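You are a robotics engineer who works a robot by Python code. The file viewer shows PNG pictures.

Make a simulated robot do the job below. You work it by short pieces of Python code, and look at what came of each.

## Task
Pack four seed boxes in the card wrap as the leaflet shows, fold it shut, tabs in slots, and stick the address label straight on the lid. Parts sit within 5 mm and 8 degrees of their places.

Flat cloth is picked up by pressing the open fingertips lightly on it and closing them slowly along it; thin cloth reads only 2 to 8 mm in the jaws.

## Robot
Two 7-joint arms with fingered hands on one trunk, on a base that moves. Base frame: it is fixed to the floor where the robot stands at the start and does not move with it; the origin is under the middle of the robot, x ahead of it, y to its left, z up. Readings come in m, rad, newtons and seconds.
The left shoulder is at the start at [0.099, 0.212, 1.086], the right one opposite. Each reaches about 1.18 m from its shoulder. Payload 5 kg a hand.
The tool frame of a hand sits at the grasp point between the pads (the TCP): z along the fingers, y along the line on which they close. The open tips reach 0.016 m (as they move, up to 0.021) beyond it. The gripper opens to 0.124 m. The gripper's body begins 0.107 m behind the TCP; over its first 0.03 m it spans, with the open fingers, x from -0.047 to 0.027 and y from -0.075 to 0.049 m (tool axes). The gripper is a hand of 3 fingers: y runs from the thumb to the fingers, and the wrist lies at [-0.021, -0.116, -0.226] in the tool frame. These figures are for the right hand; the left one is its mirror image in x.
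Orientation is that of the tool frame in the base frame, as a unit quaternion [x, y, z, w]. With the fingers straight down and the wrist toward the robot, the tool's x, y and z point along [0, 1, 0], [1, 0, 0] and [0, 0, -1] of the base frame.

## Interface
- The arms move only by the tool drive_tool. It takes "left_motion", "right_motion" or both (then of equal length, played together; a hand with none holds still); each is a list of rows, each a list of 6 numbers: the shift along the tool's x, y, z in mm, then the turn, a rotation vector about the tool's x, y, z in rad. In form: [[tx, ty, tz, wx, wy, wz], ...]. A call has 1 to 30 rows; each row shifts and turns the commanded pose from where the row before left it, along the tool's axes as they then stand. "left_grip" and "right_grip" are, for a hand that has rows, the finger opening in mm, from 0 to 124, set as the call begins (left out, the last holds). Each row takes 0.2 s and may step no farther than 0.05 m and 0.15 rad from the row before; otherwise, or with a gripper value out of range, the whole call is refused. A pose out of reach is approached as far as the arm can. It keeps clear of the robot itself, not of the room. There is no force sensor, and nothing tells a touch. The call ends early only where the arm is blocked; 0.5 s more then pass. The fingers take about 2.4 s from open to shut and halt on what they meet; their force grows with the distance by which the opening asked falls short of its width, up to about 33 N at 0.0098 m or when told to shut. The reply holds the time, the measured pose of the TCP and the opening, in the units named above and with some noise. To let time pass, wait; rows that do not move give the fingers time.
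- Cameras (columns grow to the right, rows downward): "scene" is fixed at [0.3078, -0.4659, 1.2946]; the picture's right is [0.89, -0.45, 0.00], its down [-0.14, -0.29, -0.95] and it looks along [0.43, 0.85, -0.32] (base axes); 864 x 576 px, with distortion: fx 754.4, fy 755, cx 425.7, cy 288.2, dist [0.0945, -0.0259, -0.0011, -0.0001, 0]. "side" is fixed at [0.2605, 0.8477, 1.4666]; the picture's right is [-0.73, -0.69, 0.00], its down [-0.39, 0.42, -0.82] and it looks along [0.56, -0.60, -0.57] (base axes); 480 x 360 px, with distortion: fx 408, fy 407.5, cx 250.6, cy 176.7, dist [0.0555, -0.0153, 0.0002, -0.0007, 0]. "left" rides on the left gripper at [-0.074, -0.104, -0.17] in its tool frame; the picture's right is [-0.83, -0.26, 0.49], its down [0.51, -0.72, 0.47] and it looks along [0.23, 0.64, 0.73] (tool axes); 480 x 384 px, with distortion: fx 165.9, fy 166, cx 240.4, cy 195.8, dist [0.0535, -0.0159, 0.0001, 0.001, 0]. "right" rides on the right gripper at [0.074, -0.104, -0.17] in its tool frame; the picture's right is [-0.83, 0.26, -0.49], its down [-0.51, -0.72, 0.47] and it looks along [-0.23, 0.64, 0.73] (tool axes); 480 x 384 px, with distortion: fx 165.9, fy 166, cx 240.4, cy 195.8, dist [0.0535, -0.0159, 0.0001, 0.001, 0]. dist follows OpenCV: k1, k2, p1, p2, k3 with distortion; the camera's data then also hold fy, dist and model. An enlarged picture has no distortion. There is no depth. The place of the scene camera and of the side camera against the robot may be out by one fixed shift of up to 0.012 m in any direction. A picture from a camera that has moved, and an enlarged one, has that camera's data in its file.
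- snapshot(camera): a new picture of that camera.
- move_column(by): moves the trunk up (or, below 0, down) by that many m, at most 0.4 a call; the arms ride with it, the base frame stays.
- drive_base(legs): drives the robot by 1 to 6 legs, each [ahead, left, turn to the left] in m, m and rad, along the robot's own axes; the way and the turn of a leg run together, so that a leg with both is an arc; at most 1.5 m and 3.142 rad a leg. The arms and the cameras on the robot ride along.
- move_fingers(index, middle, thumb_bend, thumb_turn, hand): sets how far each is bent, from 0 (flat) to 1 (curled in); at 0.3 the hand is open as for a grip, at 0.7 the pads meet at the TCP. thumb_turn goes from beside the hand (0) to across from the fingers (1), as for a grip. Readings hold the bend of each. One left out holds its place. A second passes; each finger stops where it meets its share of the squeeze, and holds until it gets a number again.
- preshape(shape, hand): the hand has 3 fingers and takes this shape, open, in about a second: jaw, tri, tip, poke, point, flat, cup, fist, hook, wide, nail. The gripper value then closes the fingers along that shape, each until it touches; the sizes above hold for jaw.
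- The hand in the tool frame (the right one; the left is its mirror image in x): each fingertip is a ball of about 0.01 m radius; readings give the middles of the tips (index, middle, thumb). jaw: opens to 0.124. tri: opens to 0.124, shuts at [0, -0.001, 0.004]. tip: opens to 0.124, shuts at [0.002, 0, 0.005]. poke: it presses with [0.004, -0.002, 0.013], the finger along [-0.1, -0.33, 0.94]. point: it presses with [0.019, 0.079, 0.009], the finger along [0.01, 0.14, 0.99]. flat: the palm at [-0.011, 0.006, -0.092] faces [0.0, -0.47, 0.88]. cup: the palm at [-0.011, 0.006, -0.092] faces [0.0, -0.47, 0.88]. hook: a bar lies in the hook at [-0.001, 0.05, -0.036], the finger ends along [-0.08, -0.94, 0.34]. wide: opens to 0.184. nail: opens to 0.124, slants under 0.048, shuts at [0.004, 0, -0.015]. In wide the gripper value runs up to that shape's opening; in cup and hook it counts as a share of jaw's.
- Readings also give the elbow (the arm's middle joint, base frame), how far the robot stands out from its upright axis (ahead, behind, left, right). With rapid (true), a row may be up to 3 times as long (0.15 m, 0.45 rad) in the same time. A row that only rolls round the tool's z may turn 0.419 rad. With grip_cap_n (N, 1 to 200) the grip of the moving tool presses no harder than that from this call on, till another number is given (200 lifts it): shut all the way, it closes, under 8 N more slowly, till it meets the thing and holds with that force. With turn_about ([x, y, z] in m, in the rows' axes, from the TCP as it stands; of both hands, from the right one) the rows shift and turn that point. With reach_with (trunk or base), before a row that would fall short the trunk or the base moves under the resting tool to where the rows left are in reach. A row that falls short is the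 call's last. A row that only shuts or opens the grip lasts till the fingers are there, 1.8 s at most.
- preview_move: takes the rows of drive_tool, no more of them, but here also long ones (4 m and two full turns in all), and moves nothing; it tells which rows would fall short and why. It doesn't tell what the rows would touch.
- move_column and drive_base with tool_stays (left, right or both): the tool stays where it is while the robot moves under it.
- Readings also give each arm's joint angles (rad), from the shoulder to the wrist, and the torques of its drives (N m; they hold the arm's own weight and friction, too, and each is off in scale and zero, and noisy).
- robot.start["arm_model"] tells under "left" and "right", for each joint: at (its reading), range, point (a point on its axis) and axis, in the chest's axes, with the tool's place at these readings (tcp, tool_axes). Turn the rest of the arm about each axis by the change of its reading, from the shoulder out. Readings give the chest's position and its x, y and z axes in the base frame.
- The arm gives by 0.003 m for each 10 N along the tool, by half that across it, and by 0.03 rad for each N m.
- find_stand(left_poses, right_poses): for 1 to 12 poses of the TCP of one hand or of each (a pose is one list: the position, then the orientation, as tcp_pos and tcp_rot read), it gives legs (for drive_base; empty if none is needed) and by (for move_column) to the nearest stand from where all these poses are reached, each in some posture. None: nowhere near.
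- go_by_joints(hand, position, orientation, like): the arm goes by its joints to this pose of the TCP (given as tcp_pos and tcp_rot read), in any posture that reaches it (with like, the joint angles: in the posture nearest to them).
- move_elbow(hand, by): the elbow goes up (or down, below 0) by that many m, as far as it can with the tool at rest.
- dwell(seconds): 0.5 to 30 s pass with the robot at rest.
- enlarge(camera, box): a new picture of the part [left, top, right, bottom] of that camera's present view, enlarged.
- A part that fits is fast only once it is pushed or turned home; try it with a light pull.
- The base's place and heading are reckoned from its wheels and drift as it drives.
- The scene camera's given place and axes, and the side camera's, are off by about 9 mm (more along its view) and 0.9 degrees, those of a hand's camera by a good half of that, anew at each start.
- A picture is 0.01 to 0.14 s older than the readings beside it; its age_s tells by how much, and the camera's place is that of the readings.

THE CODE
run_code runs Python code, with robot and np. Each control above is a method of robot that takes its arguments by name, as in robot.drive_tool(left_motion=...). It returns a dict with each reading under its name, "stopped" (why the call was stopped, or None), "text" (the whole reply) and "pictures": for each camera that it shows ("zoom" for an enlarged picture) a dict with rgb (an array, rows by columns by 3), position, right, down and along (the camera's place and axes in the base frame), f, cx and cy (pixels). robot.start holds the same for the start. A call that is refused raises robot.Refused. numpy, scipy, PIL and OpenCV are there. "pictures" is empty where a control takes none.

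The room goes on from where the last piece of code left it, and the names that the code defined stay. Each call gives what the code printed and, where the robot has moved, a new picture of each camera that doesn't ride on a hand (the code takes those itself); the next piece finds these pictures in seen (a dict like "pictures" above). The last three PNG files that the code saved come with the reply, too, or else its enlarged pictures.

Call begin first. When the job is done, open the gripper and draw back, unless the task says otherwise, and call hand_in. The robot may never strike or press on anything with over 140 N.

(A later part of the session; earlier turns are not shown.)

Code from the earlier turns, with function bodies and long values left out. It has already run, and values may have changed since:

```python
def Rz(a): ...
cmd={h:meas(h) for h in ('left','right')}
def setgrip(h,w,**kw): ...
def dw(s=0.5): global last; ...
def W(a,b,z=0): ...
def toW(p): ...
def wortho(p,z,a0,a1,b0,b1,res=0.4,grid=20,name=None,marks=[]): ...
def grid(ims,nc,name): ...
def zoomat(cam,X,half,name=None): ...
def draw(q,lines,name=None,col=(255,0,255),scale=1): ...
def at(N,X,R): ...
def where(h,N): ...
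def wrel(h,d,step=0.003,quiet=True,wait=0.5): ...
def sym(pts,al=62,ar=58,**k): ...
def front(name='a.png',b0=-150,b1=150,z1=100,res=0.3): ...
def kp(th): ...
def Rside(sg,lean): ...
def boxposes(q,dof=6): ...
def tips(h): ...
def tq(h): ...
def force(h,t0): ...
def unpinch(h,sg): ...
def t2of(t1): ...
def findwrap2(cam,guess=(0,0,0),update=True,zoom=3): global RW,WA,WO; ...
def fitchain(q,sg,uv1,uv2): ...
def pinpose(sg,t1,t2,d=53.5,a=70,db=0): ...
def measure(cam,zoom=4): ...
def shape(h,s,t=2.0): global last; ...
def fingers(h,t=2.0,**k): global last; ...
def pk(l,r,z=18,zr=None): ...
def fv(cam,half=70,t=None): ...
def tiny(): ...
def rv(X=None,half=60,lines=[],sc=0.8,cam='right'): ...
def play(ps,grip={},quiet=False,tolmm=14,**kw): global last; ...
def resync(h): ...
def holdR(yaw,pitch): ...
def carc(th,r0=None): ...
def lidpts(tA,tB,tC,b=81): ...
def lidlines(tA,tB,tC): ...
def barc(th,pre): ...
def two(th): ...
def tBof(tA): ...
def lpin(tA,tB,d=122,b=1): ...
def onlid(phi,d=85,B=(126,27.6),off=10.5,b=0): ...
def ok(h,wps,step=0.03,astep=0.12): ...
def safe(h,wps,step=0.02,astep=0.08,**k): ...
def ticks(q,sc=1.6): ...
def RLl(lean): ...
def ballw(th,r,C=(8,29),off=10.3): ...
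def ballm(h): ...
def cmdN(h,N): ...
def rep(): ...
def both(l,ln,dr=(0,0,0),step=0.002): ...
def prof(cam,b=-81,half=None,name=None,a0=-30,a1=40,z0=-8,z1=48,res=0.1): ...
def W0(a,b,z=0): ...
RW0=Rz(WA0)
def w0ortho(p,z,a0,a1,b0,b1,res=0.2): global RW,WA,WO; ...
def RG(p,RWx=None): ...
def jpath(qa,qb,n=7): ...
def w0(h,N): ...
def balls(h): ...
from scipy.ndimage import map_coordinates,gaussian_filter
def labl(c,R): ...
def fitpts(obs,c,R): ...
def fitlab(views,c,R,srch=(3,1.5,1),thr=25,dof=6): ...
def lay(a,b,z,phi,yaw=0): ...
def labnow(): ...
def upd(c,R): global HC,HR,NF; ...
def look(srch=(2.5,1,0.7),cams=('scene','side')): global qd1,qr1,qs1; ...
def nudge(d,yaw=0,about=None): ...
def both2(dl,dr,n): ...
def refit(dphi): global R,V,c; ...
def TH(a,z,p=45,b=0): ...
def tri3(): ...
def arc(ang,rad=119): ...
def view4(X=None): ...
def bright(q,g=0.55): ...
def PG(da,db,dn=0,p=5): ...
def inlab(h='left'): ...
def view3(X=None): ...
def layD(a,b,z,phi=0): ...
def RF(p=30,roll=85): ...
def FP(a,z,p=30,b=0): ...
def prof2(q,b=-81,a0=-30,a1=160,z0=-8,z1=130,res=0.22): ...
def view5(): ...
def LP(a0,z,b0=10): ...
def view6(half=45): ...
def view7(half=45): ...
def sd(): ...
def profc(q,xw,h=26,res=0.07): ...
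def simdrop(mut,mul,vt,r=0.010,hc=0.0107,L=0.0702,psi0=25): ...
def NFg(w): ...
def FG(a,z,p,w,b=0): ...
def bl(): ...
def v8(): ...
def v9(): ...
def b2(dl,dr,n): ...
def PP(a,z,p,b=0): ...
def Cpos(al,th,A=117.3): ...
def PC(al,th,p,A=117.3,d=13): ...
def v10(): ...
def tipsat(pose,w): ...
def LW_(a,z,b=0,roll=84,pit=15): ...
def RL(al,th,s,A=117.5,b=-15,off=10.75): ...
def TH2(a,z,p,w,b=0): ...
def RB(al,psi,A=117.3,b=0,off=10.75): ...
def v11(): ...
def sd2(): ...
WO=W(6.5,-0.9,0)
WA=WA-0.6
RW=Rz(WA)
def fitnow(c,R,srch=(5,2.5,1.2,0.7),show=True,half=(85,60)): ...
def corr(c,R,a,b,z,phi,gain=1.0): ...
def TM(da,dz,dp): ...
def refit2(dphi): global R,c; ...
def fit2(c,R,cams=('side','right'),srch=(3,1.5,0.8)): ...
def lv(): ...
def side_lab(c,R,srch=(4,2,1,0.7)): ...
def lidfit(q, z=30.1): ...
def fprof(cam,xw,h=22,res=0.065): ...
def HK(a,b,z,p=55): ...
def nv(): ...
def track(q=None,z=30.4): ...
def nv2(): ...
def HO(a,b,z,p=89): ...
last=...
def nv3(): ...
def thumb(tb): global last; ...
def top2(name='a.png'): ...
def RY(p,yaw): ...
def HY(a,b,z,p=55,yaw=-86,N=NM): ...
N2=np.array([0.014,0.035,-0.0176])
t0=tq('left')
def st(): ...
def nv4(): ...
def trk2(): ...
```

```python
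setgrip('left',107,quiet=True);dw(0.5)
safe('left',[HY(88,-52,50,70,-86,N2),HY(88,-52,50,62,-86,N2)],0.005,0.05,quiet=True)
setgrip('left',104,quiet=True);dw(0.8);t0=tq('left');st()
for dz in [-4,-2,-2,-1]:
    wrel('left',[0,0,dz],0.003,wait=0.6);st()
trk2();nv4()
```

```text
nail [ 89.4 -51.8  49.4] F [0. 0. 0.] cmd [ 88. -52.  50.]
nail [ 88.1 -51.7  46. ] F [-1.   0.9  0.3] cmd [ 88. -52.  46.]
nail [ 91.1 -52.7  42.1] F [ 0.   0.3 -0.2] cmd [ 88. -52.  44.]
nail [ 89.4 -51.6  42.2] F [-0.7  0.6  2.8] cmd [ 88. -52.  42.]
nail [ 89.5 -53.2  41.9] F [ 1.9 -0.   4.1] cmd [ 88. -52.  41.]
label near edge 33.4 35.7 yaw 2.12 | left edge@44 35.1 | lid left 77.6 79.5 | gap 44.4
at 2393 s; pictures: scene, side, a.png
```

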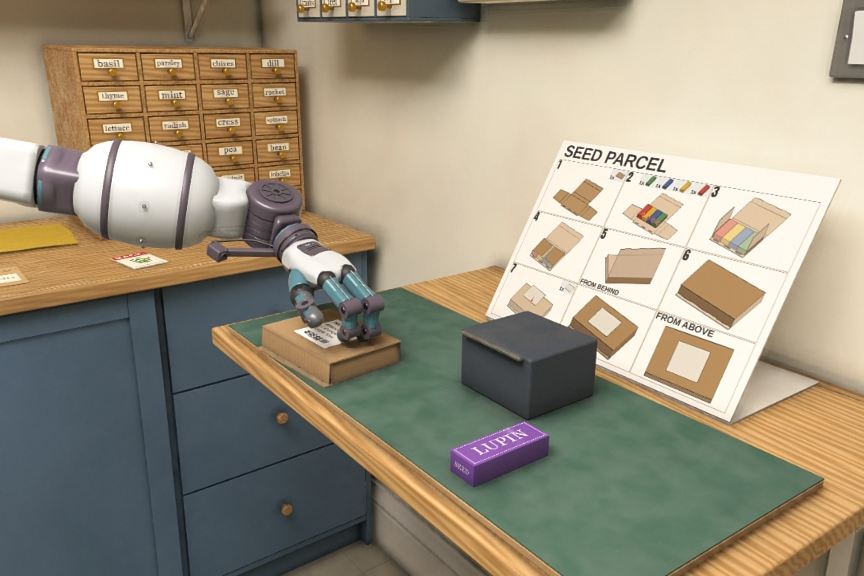

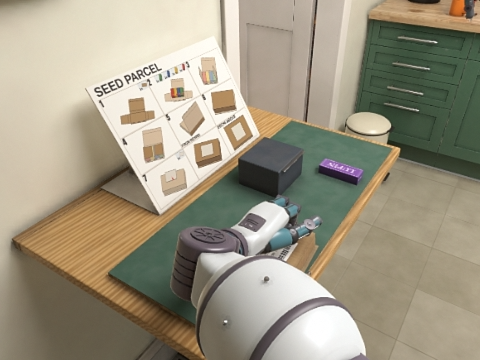

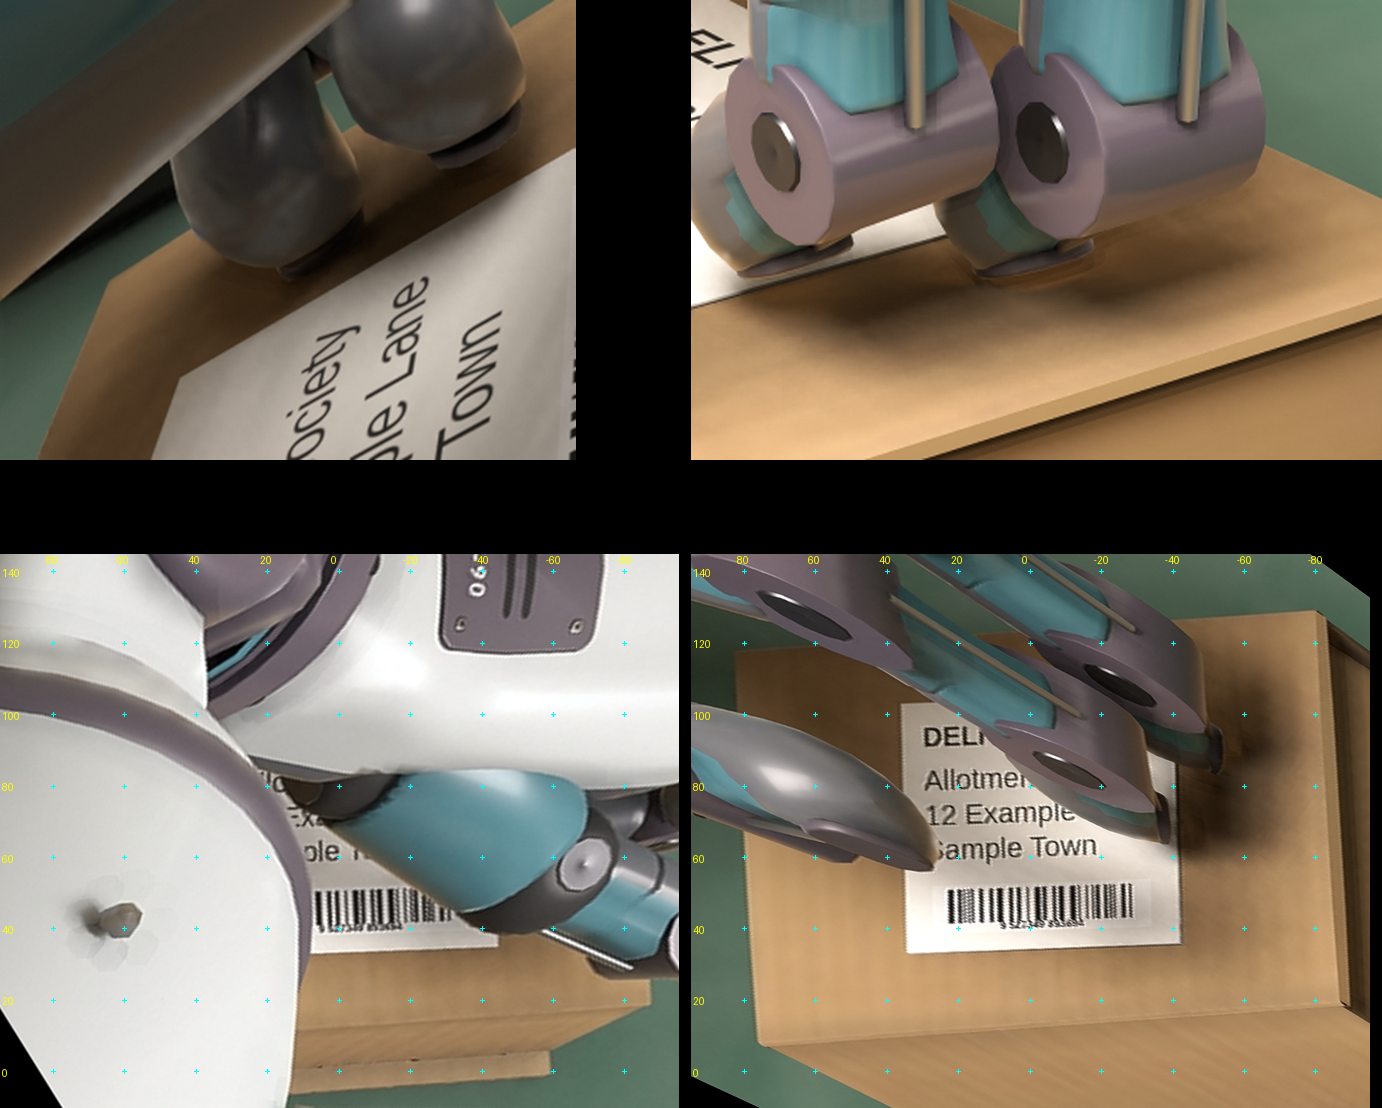

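```python
wrel('left',[0,2,0.3],0.002,wait=0.6);st();trk2()
wrel('left',[0,1.5,0],0.002,wait=0.6);st();trk2()
setgrip('left',101,quiet=True);dw(0.7);st();trk2()
nv4()
```

```text
nail [ 88.6 -54.   42.3] F [-0.4 -0.3  5.5] cmd [ 88.  -50.   41.3]
label near edge 33.4 35.7 yaw 2.12 | left edge@44 35.1 | lid left 77.7 79.6 | gap 44.5
nail [ 88.6 -49.1  40.9] F [-1.5 -0.6  4.7] cmd [ 88.  -48.5  41.3]
label near edge 33.4 35.8 yaw 2.22 | left edge@44 35.3 | lid left 77.8 79.7 | gap 44.4
nail [ 88.4 -46.2  41.7] F [-0.5 -0.6  2.9] cmd [ 88.  -48.5  41.3]
label near edge 33.4 35.8 yaw 2.22 | left edge@44 35.4 | lid left 77.9 79.8 | gap 44.4
at 2397 s; pictures: scene, side, a.png
```

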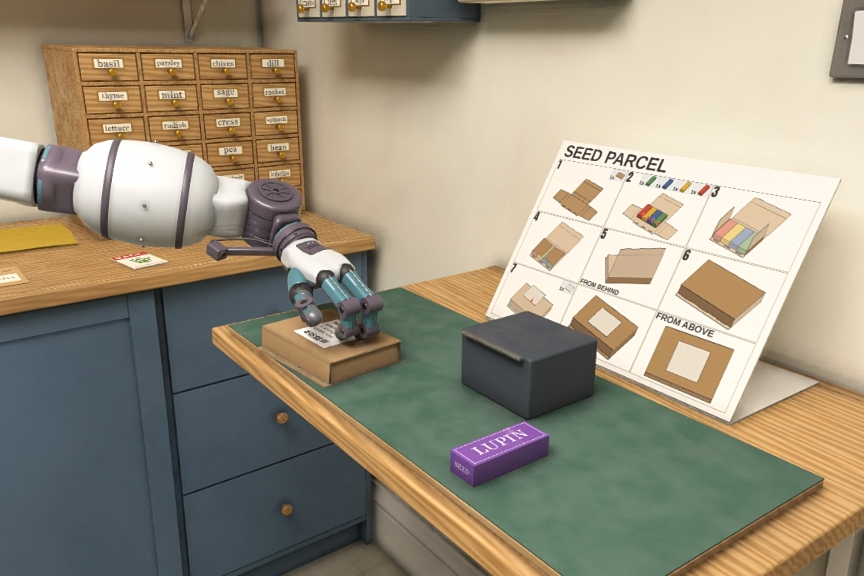

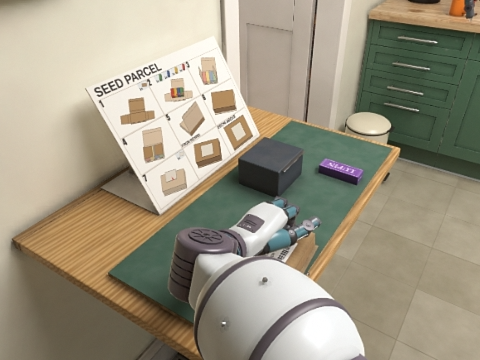

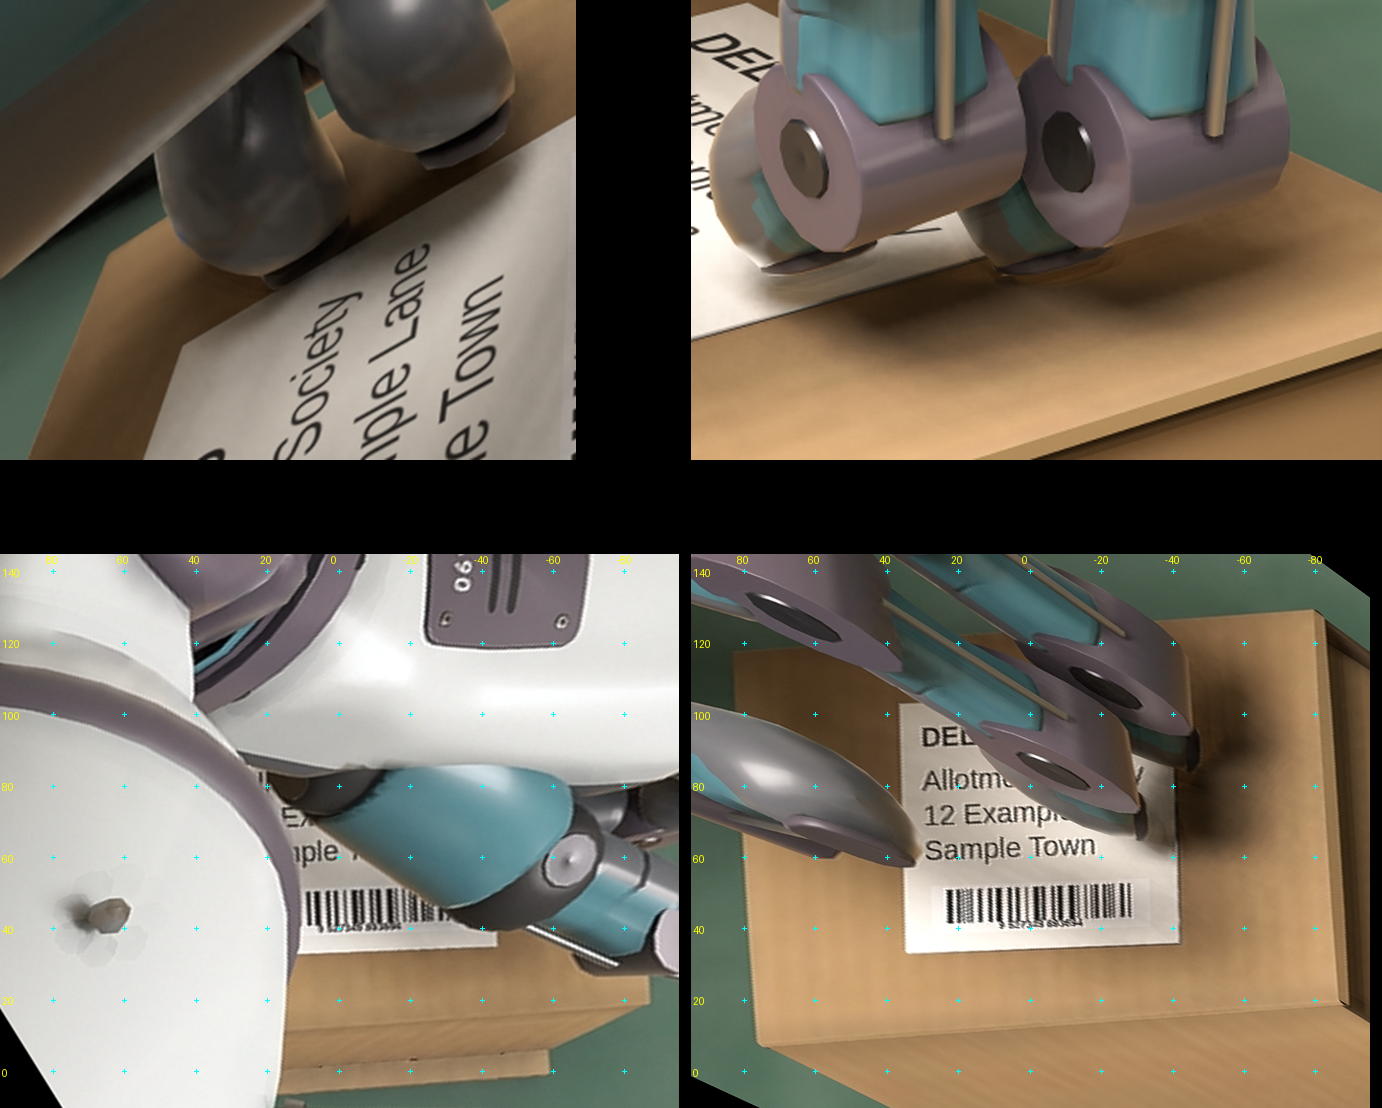

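```python
setgrip('left',98,quiet=True);dw(0.7);st();trk2()
nv4()
```

```text
nail [ 89.3 -45.8  42.4] F [1.3 0.  1.6] cmd [ 88.  -48.5  41.3]
label near edge 33.1 36.1 yaw 2.77 | left edge@44 37.2 | lid left 79.4 81.7 | gap 44.5
at 2399 s; pictures: scene, side, a.png
```

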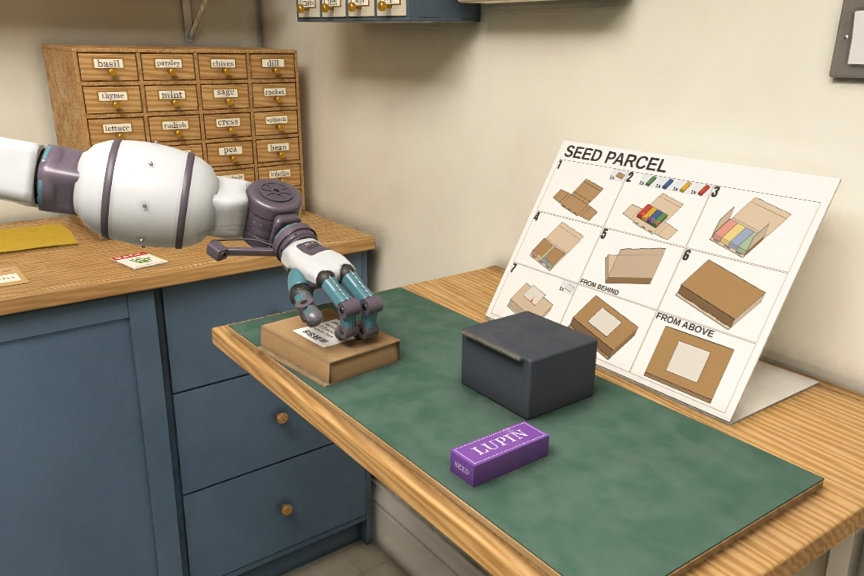

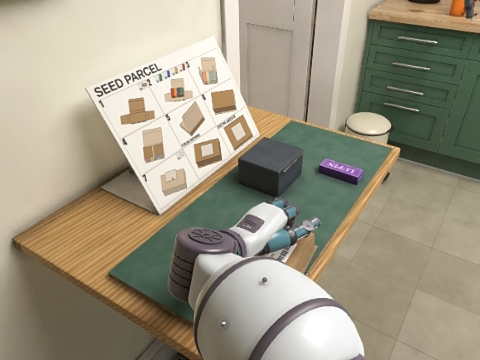

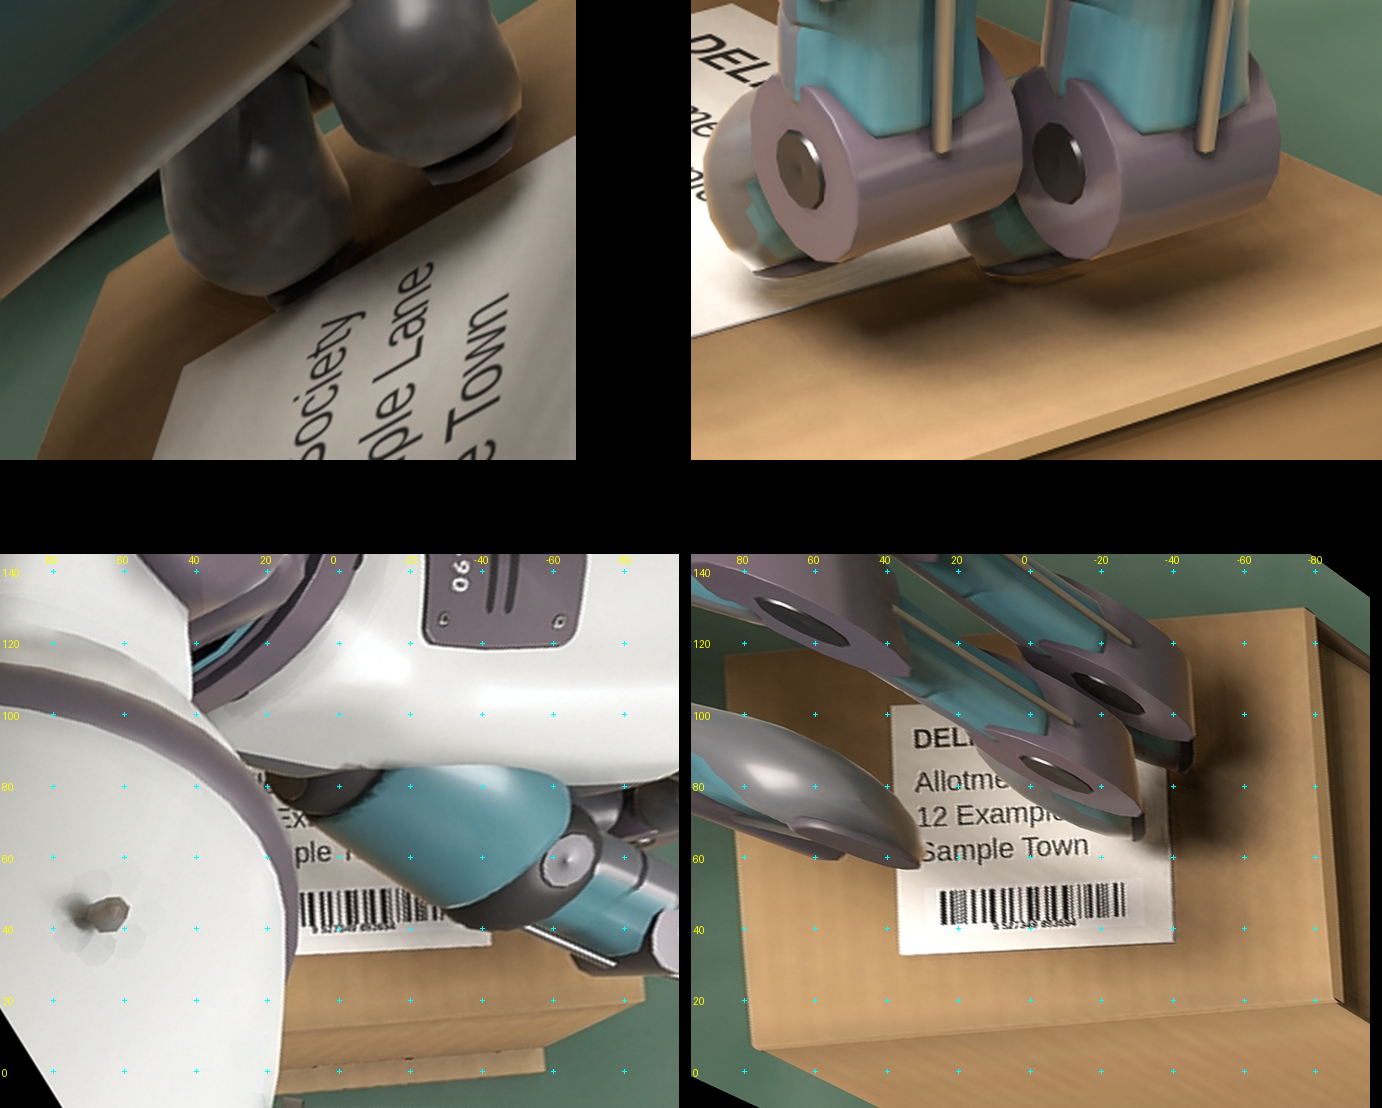

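```python
setgrip('left',106,quiet=True);dw(0.5)
wrel('left',[0,-1,10],0.003,wait=0)
safe('left',[HY(88,-50,110,70,-86,N2),HY(110,10,160,80,-45,N2),HY(130,20,160,85,0,N2)],0.025,0.1,quiet=True)
shape('left','poke',3.0);print(last['left_fingertips'],last['left_joint angles'])
qd=zoomat('side',W(70,0,30),65);qs=zoomat('scene',W(70,0,30),80);ql=zoomat('left',W(68,0,30),75)
grid([wortho(qs,30.4,-10,145,-95,95,0.24,20),wortho(ql,30.4,-10,145,-95,95,0.24,20)],2,'a.png')
```

```text
[[-0.0058, -0.0087, 0.0015], [0.0127, -0.0052, -0.0555], [-0.0222, 0.0049, -0.0443]] [1.04, 1.433, -0.674, 2.178, 0.869, -1.164, 0.991]
at 2410 s; pictures: scene, side, a.png
```

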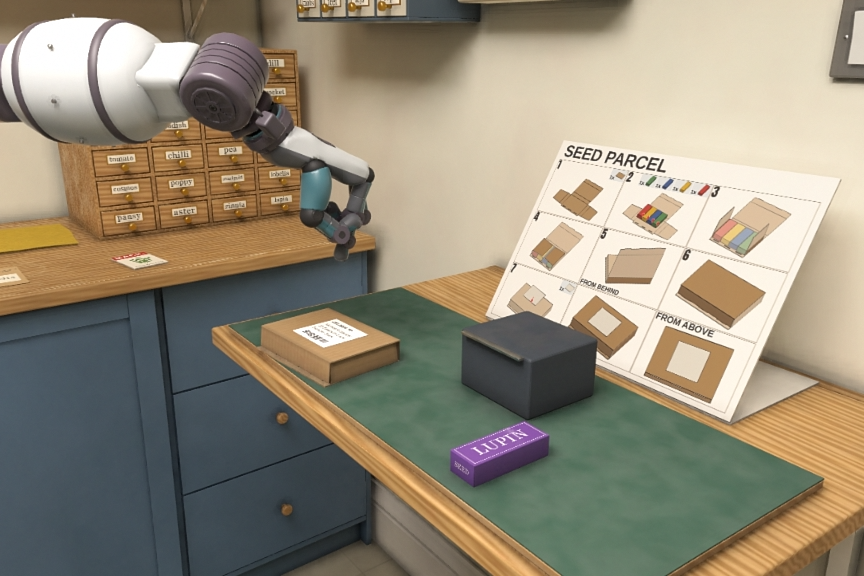

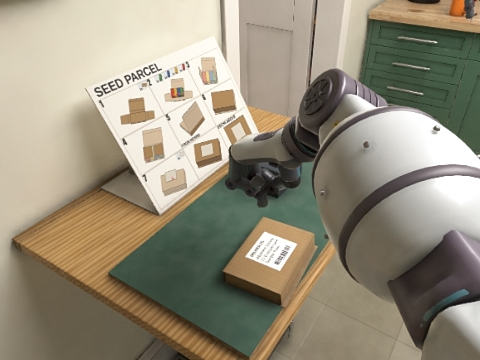

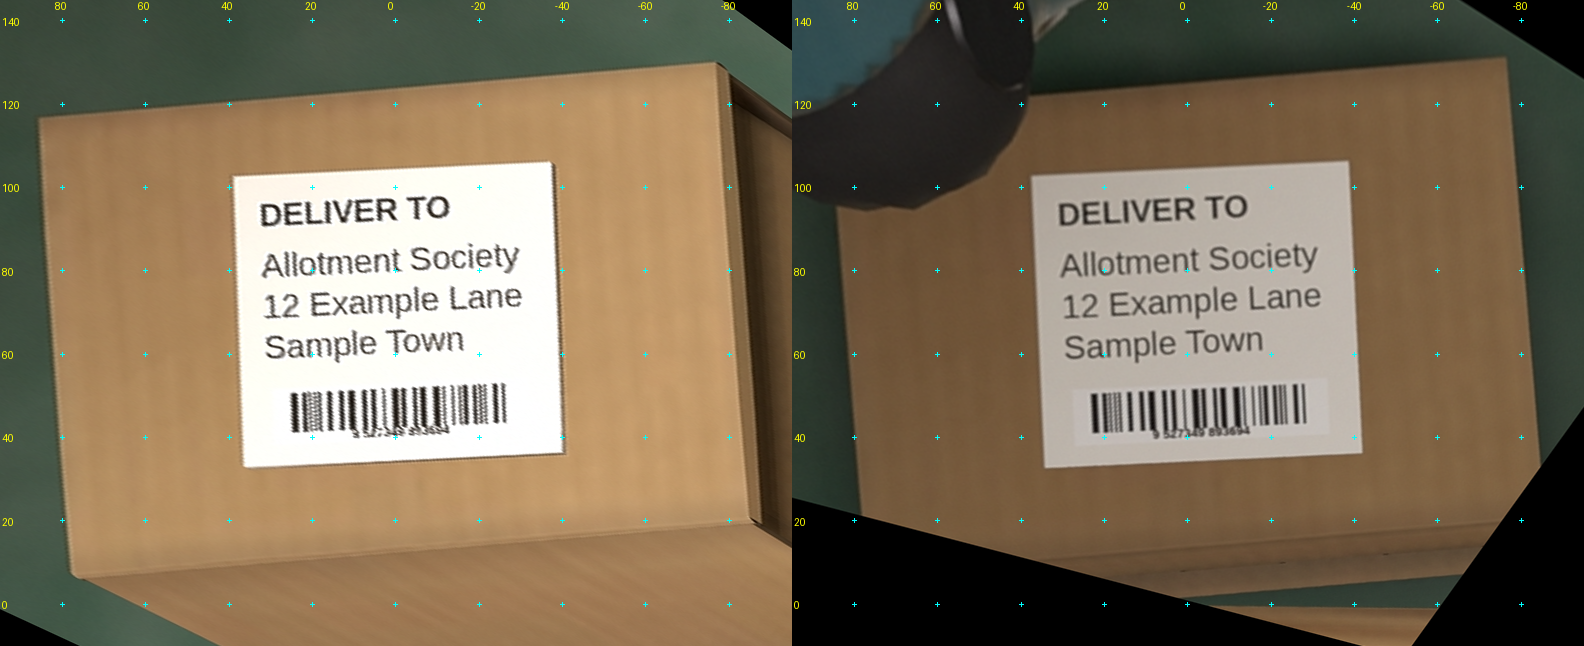

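```python
dw(2.0);print(last['left_fingertips'])
NI=np.array(last['left_fingertips'][0])
def PI(a,b,z,p=80): return at(NI,W(a,b,z),RG(p,RW))
safe('left',[PI(69,-2,100),PI(69,-2,48)],0.015,0.1,quiet=True);dw(0.6);t0=tq('left')
def st(): print('tip',bl()[0],'F',force('left',t0),'cmd',toW(cmd['left'][0]+cmd['left'][1]@NI).round(1))
st()
for i in range(8):
    wrel('left',[0,0,-2 if i<3 else -1],0.003,wait=0.5);st()
    if force('left',t0)[2]>6: break
qs=zoomat('scene',W(70,0,30),55);qd=zoomat('side',W(70,0,30),50)
grid([draw(qs,[],scale=0.9),draw(qd,[],scale=1.4)],2,'a.png')
```

```text
[[-0.0053, -0.0081, -0.0005], [0.0127, -0.0052, -0.0555], [-0.0222, 0.0049, -0.0443]]
tip [67.8 -2.6 47.3] F [0. 0. 0.] cmd [69. -2. 48.]
tip [69.9 -1.5 46. ] F [ 0.3 -1.3 -0.9] cmd [69. -2. 46.]
tip [71.  -2.5 42.5] F [ 1.  -0.7  0.4] cmd [69. -2. 44.]
tip [90.2  0.6 40.3] F [-0.2 -0.6  5.4] cmd [69. -2. 42.]
tip [79.9  0.6 41.1] F [ 4.  -1.3  5.6] cmd [69. -2. 41.]
tip [79.8 -0.4 41.8] F [4.1 0.7 8. ] cmd [69. -2. 40.]
at 2421 s; pictures: scene, side, a.png
```

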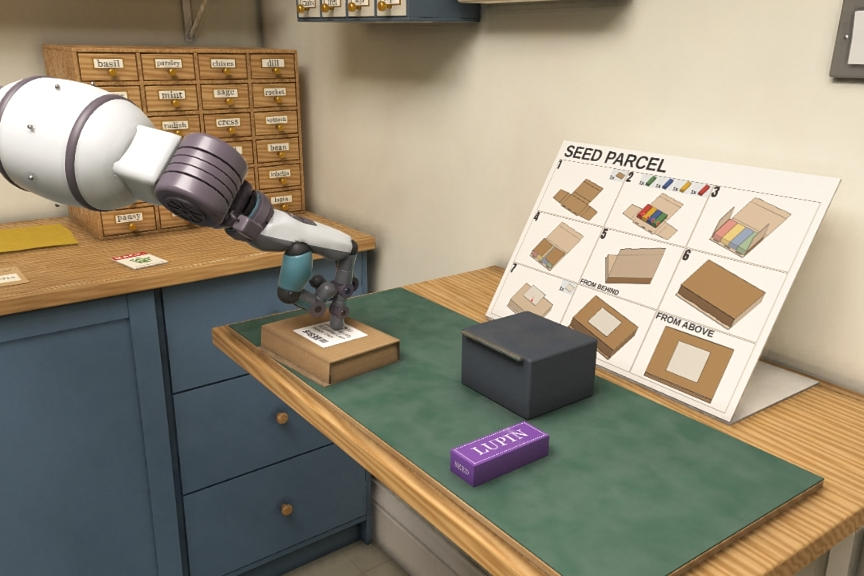

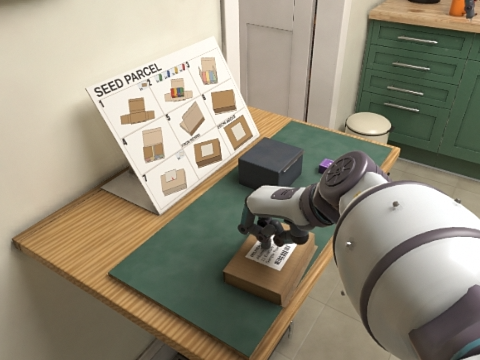

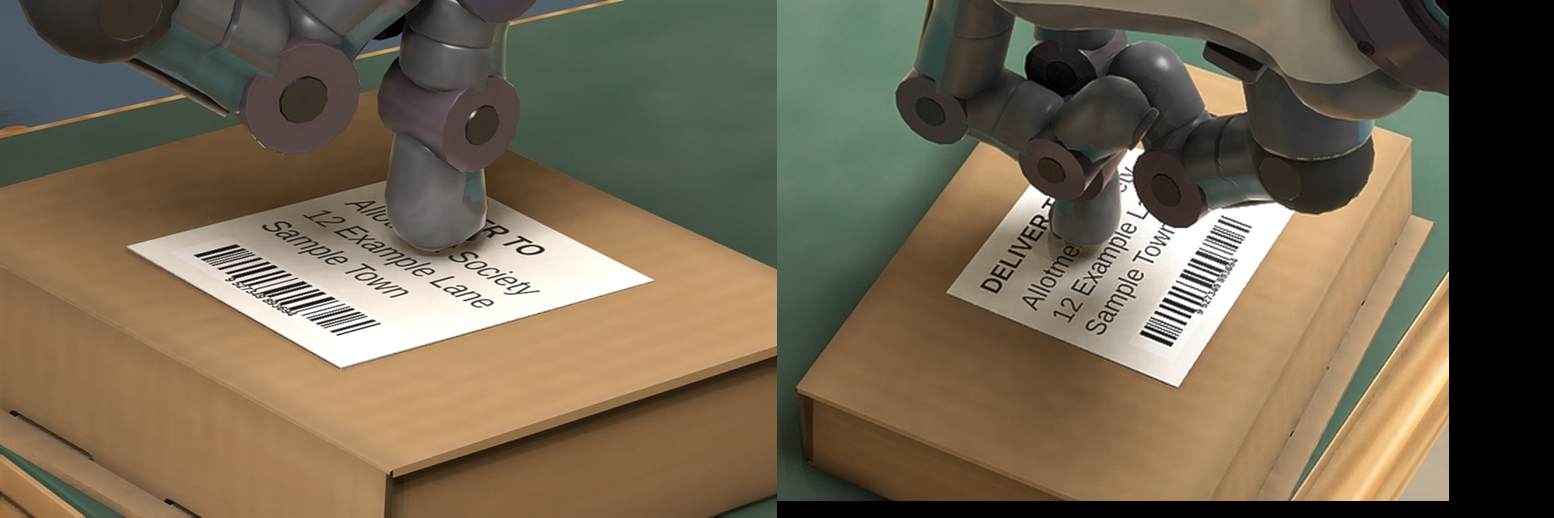

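```python
dw(1.0)
wrel('left',[0,0,12],0.003,wait=1.0);print(last['left_fingertips']);NI=np.array(last['left_fingertips'][0])
trk2()
c0=np.array([69.3,-2.3]);Rl=Rz(2.7)[:2,:2]
for d in [(23,26),(-23,26),(-23,-26),(23,-26),(0,0)]:
    a_,b_=c0+Rl@np.array(d,float)
    safe('left',[PI(a_,b_,54)],0.015,0.1,quiet=True)
    safe('left',[PI(a_,b_,46)],0.004,0.1,quiet=True);dw(0.6);t0=tq('left')
    for i in range(8):
        wrel('left',[0,0,-2 if i<2 else -1],0.003,wait=0.5)
        if force('left',t0)[2]>5.5: break
    dw(0.8);print(d,end=' ');st()
    safe('left',[PI(a_,b_,54)],0.004,0.1,quiet=True)
dw(0.5);trk2()
```

```text
[[-0.0049, 0.0007, 0.0039], [0.0127, -0.0052, -0.0555], [-0.009, -0.0036, -0.0498]]
label near edge 32.9 35.8 yaw 2.68 | left edge@44 37.0 | lid left 79.2 81.3 | gap 44.3
(23, 26) tip [90.3 22.3 40.9] F [ 0.3 -0.1  5.1] cmd [91.  24.8 39. ]
(-23, 26) tip [45.7 23.7 40.9] F [-1.3 -0.8  5.3] cmd [45.1 22.6 39. ]
(-23, -26) tip [ 49.3 -27.   41.7] F [2.4 1.1 6. ] cmd [ 47.6 -29.4  39. ]
(23, -26) tip [ 88.5 -28.4  41.5] F [0.5 1.2 6.3] cmd [ 93.5 -27.2  38. ]
(0, 0) tip [72.1 -2.2 41.5] F [0.7 1.  6.6] cmd [69.3 -2.3 38. ]
label near edge 32.6 35.4 yaw 2.59 | left edge@44 36.7 | lid left 79.0 81.1 | gap 44.4
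at 2476 s; pictures: scene, side, 3761_zoom.png, 3857_zoom.png
```

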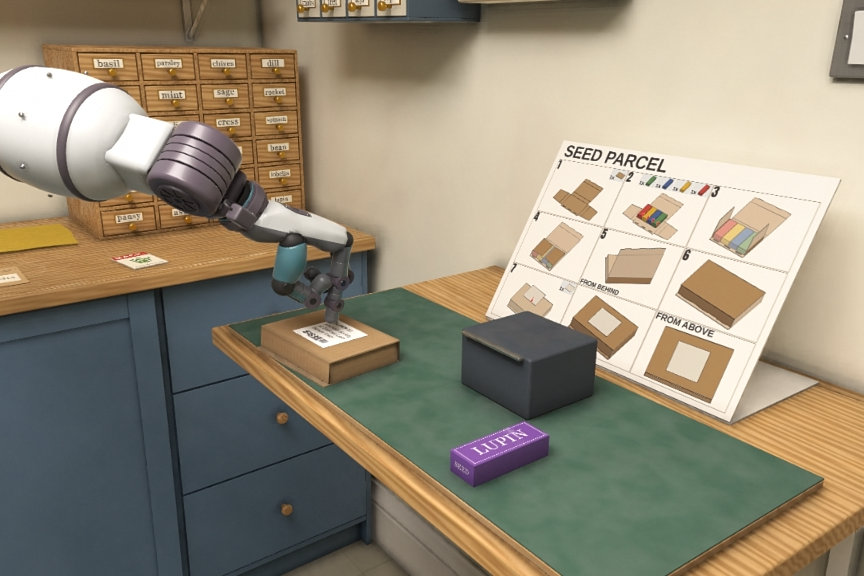

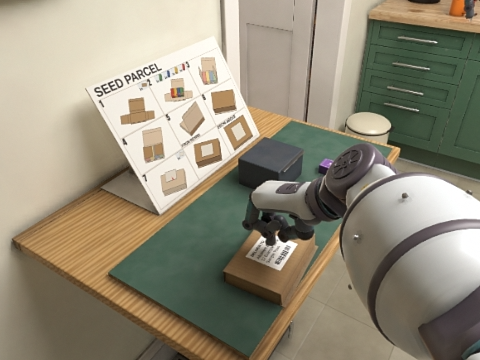

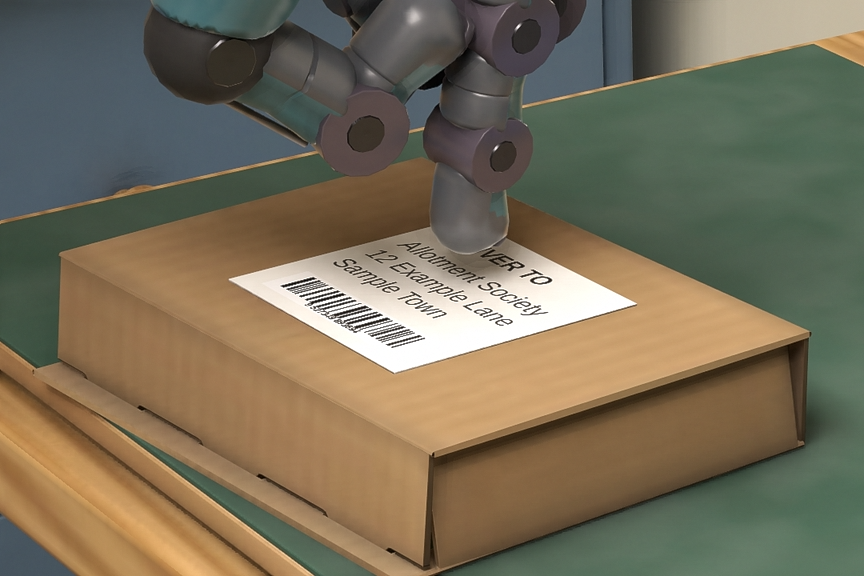

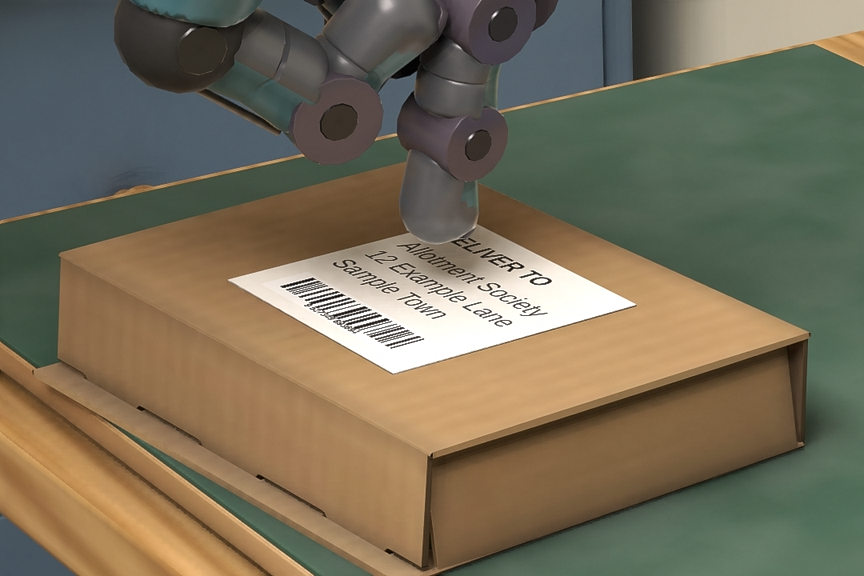

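```python
safe('left',[PI(69,-2,110),PI(90,40,170)],0.02,0.1,quiet=True);dw(1.0)
WO_old,WA_old,RW_old=WO.copy(),WA,RW.copy()
cw=W(67.9,-0.5,0);WA=WA+4.6;RW=Rz(WA);WO=cw-RW@np.array([0.0655,0,0]);print(WO,WA,'orig yaw',np.degrees(np.arctan2(RW0[1,0],RW0[0,0])),'centre shift from start',toW(W0(60,0,0))-np.array([60,0,0]))
a1=prof('scene',b=-81,half=75,a0=-10,a1=135,z0=-8,z1=42,res=0.09)
a2=prof('side',b=81,half=55,a0=-10,a1=135,z0=-8,z1=42,res=0.09)
grid([a1,a2],1,'a.png')
ql=zoomat('left',W(65,0,30),80);qs=zoomat('scene',W(65,0,30),80)
grid([wortho(qs,30.4,-10,135,-95,95,0.24,20),wortho(ql,30.4,-10,135,-95,95,0.24,20)],2,'b.png')
```

```text
[0.544 0.405 0.891] 15.5 orig yaw 10.25 centre shift from start [ 2.918 -8.5    0.   ]
at 2479 s; pictures: scene, side, a.png, b.png
```

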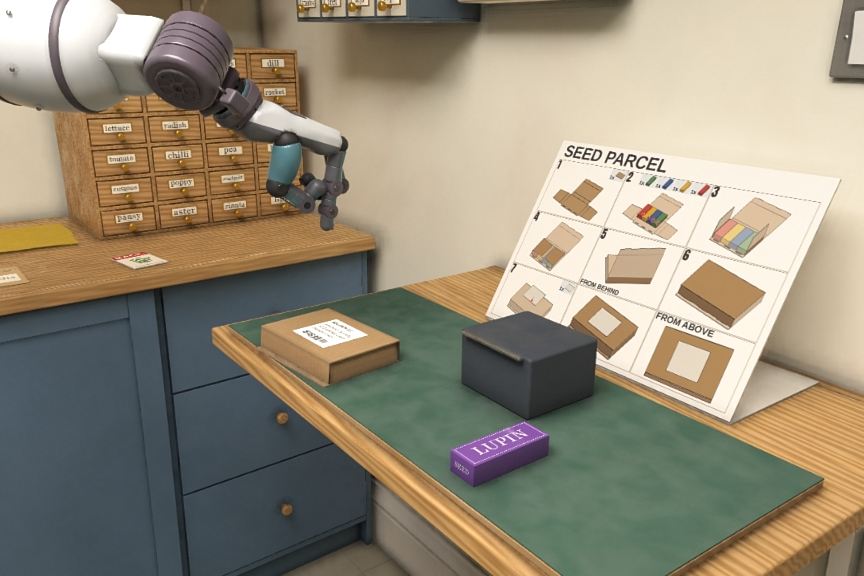

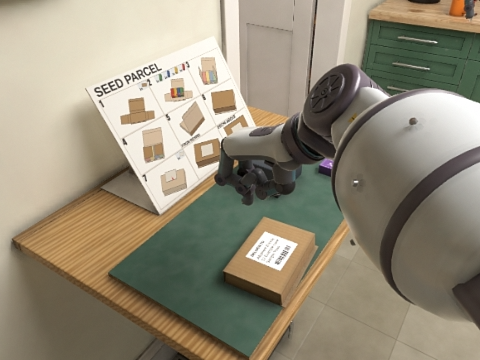

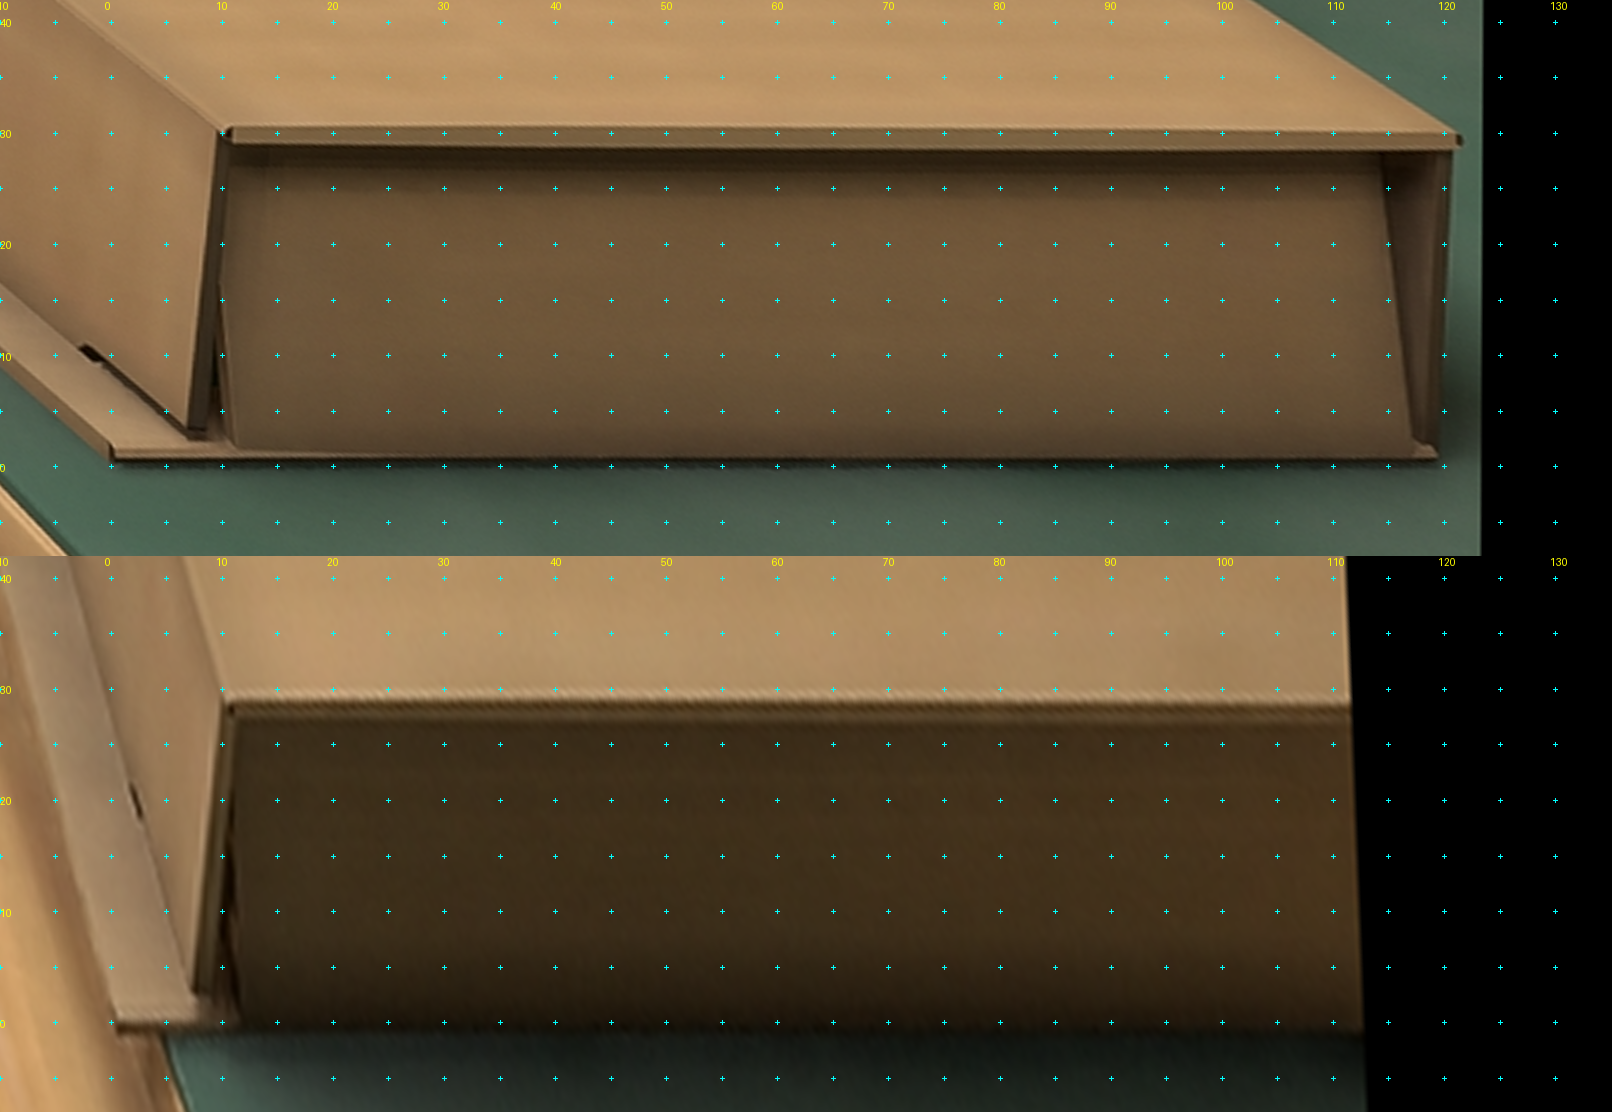

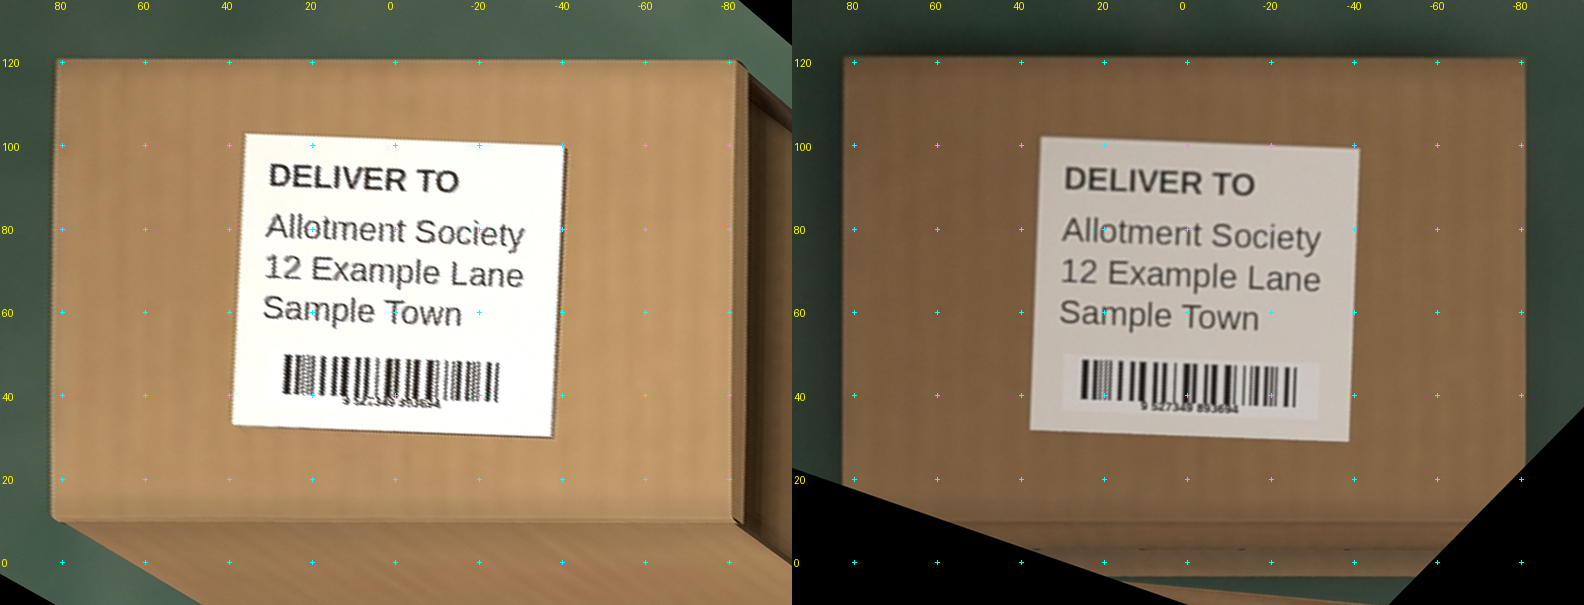

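```python
wps=[PI(40,150,260,80)]
print(ok('left',wps));safe('left',wps,0.025,0.1,quiet=True)
shape('left','jaw',2.0);shape('right','jaw',2.0)
setgrip('left',124,quiet=True);resync('right');setgrip('right',124,quiet=True)
dw(25)
print(last['left_gripper_width'],last['right_gripper_width'],last['left_tcp_pos'],last['right_tcp_pos'])
ims=[draw(zoomat('scene',W(7,b,3),24),[],scale=0.62) for b in (54,0,-54)]
grid(ims,3,'a.png')
qs=zoomat('scene',W(60,0,20),85);qd=zoomat('side',W(60,0,20),65)
grid([draw(qs,[],scale=0.95),draw(qd,[],scale=1.5)],2,'b.png')
ql=zoomat('scene',np.array(W(330,-330,150)),200,'c.png')
```

```text
every row is in reach
resync right [-0.   0.2 -0.5]
0.1236 0.1182 [0.5411, 0.5636, 1.1547] [0.6194, -0.3718, 1.1965]
at 2513 s; pictures: scene, side, a.png, b.png, c.png
```

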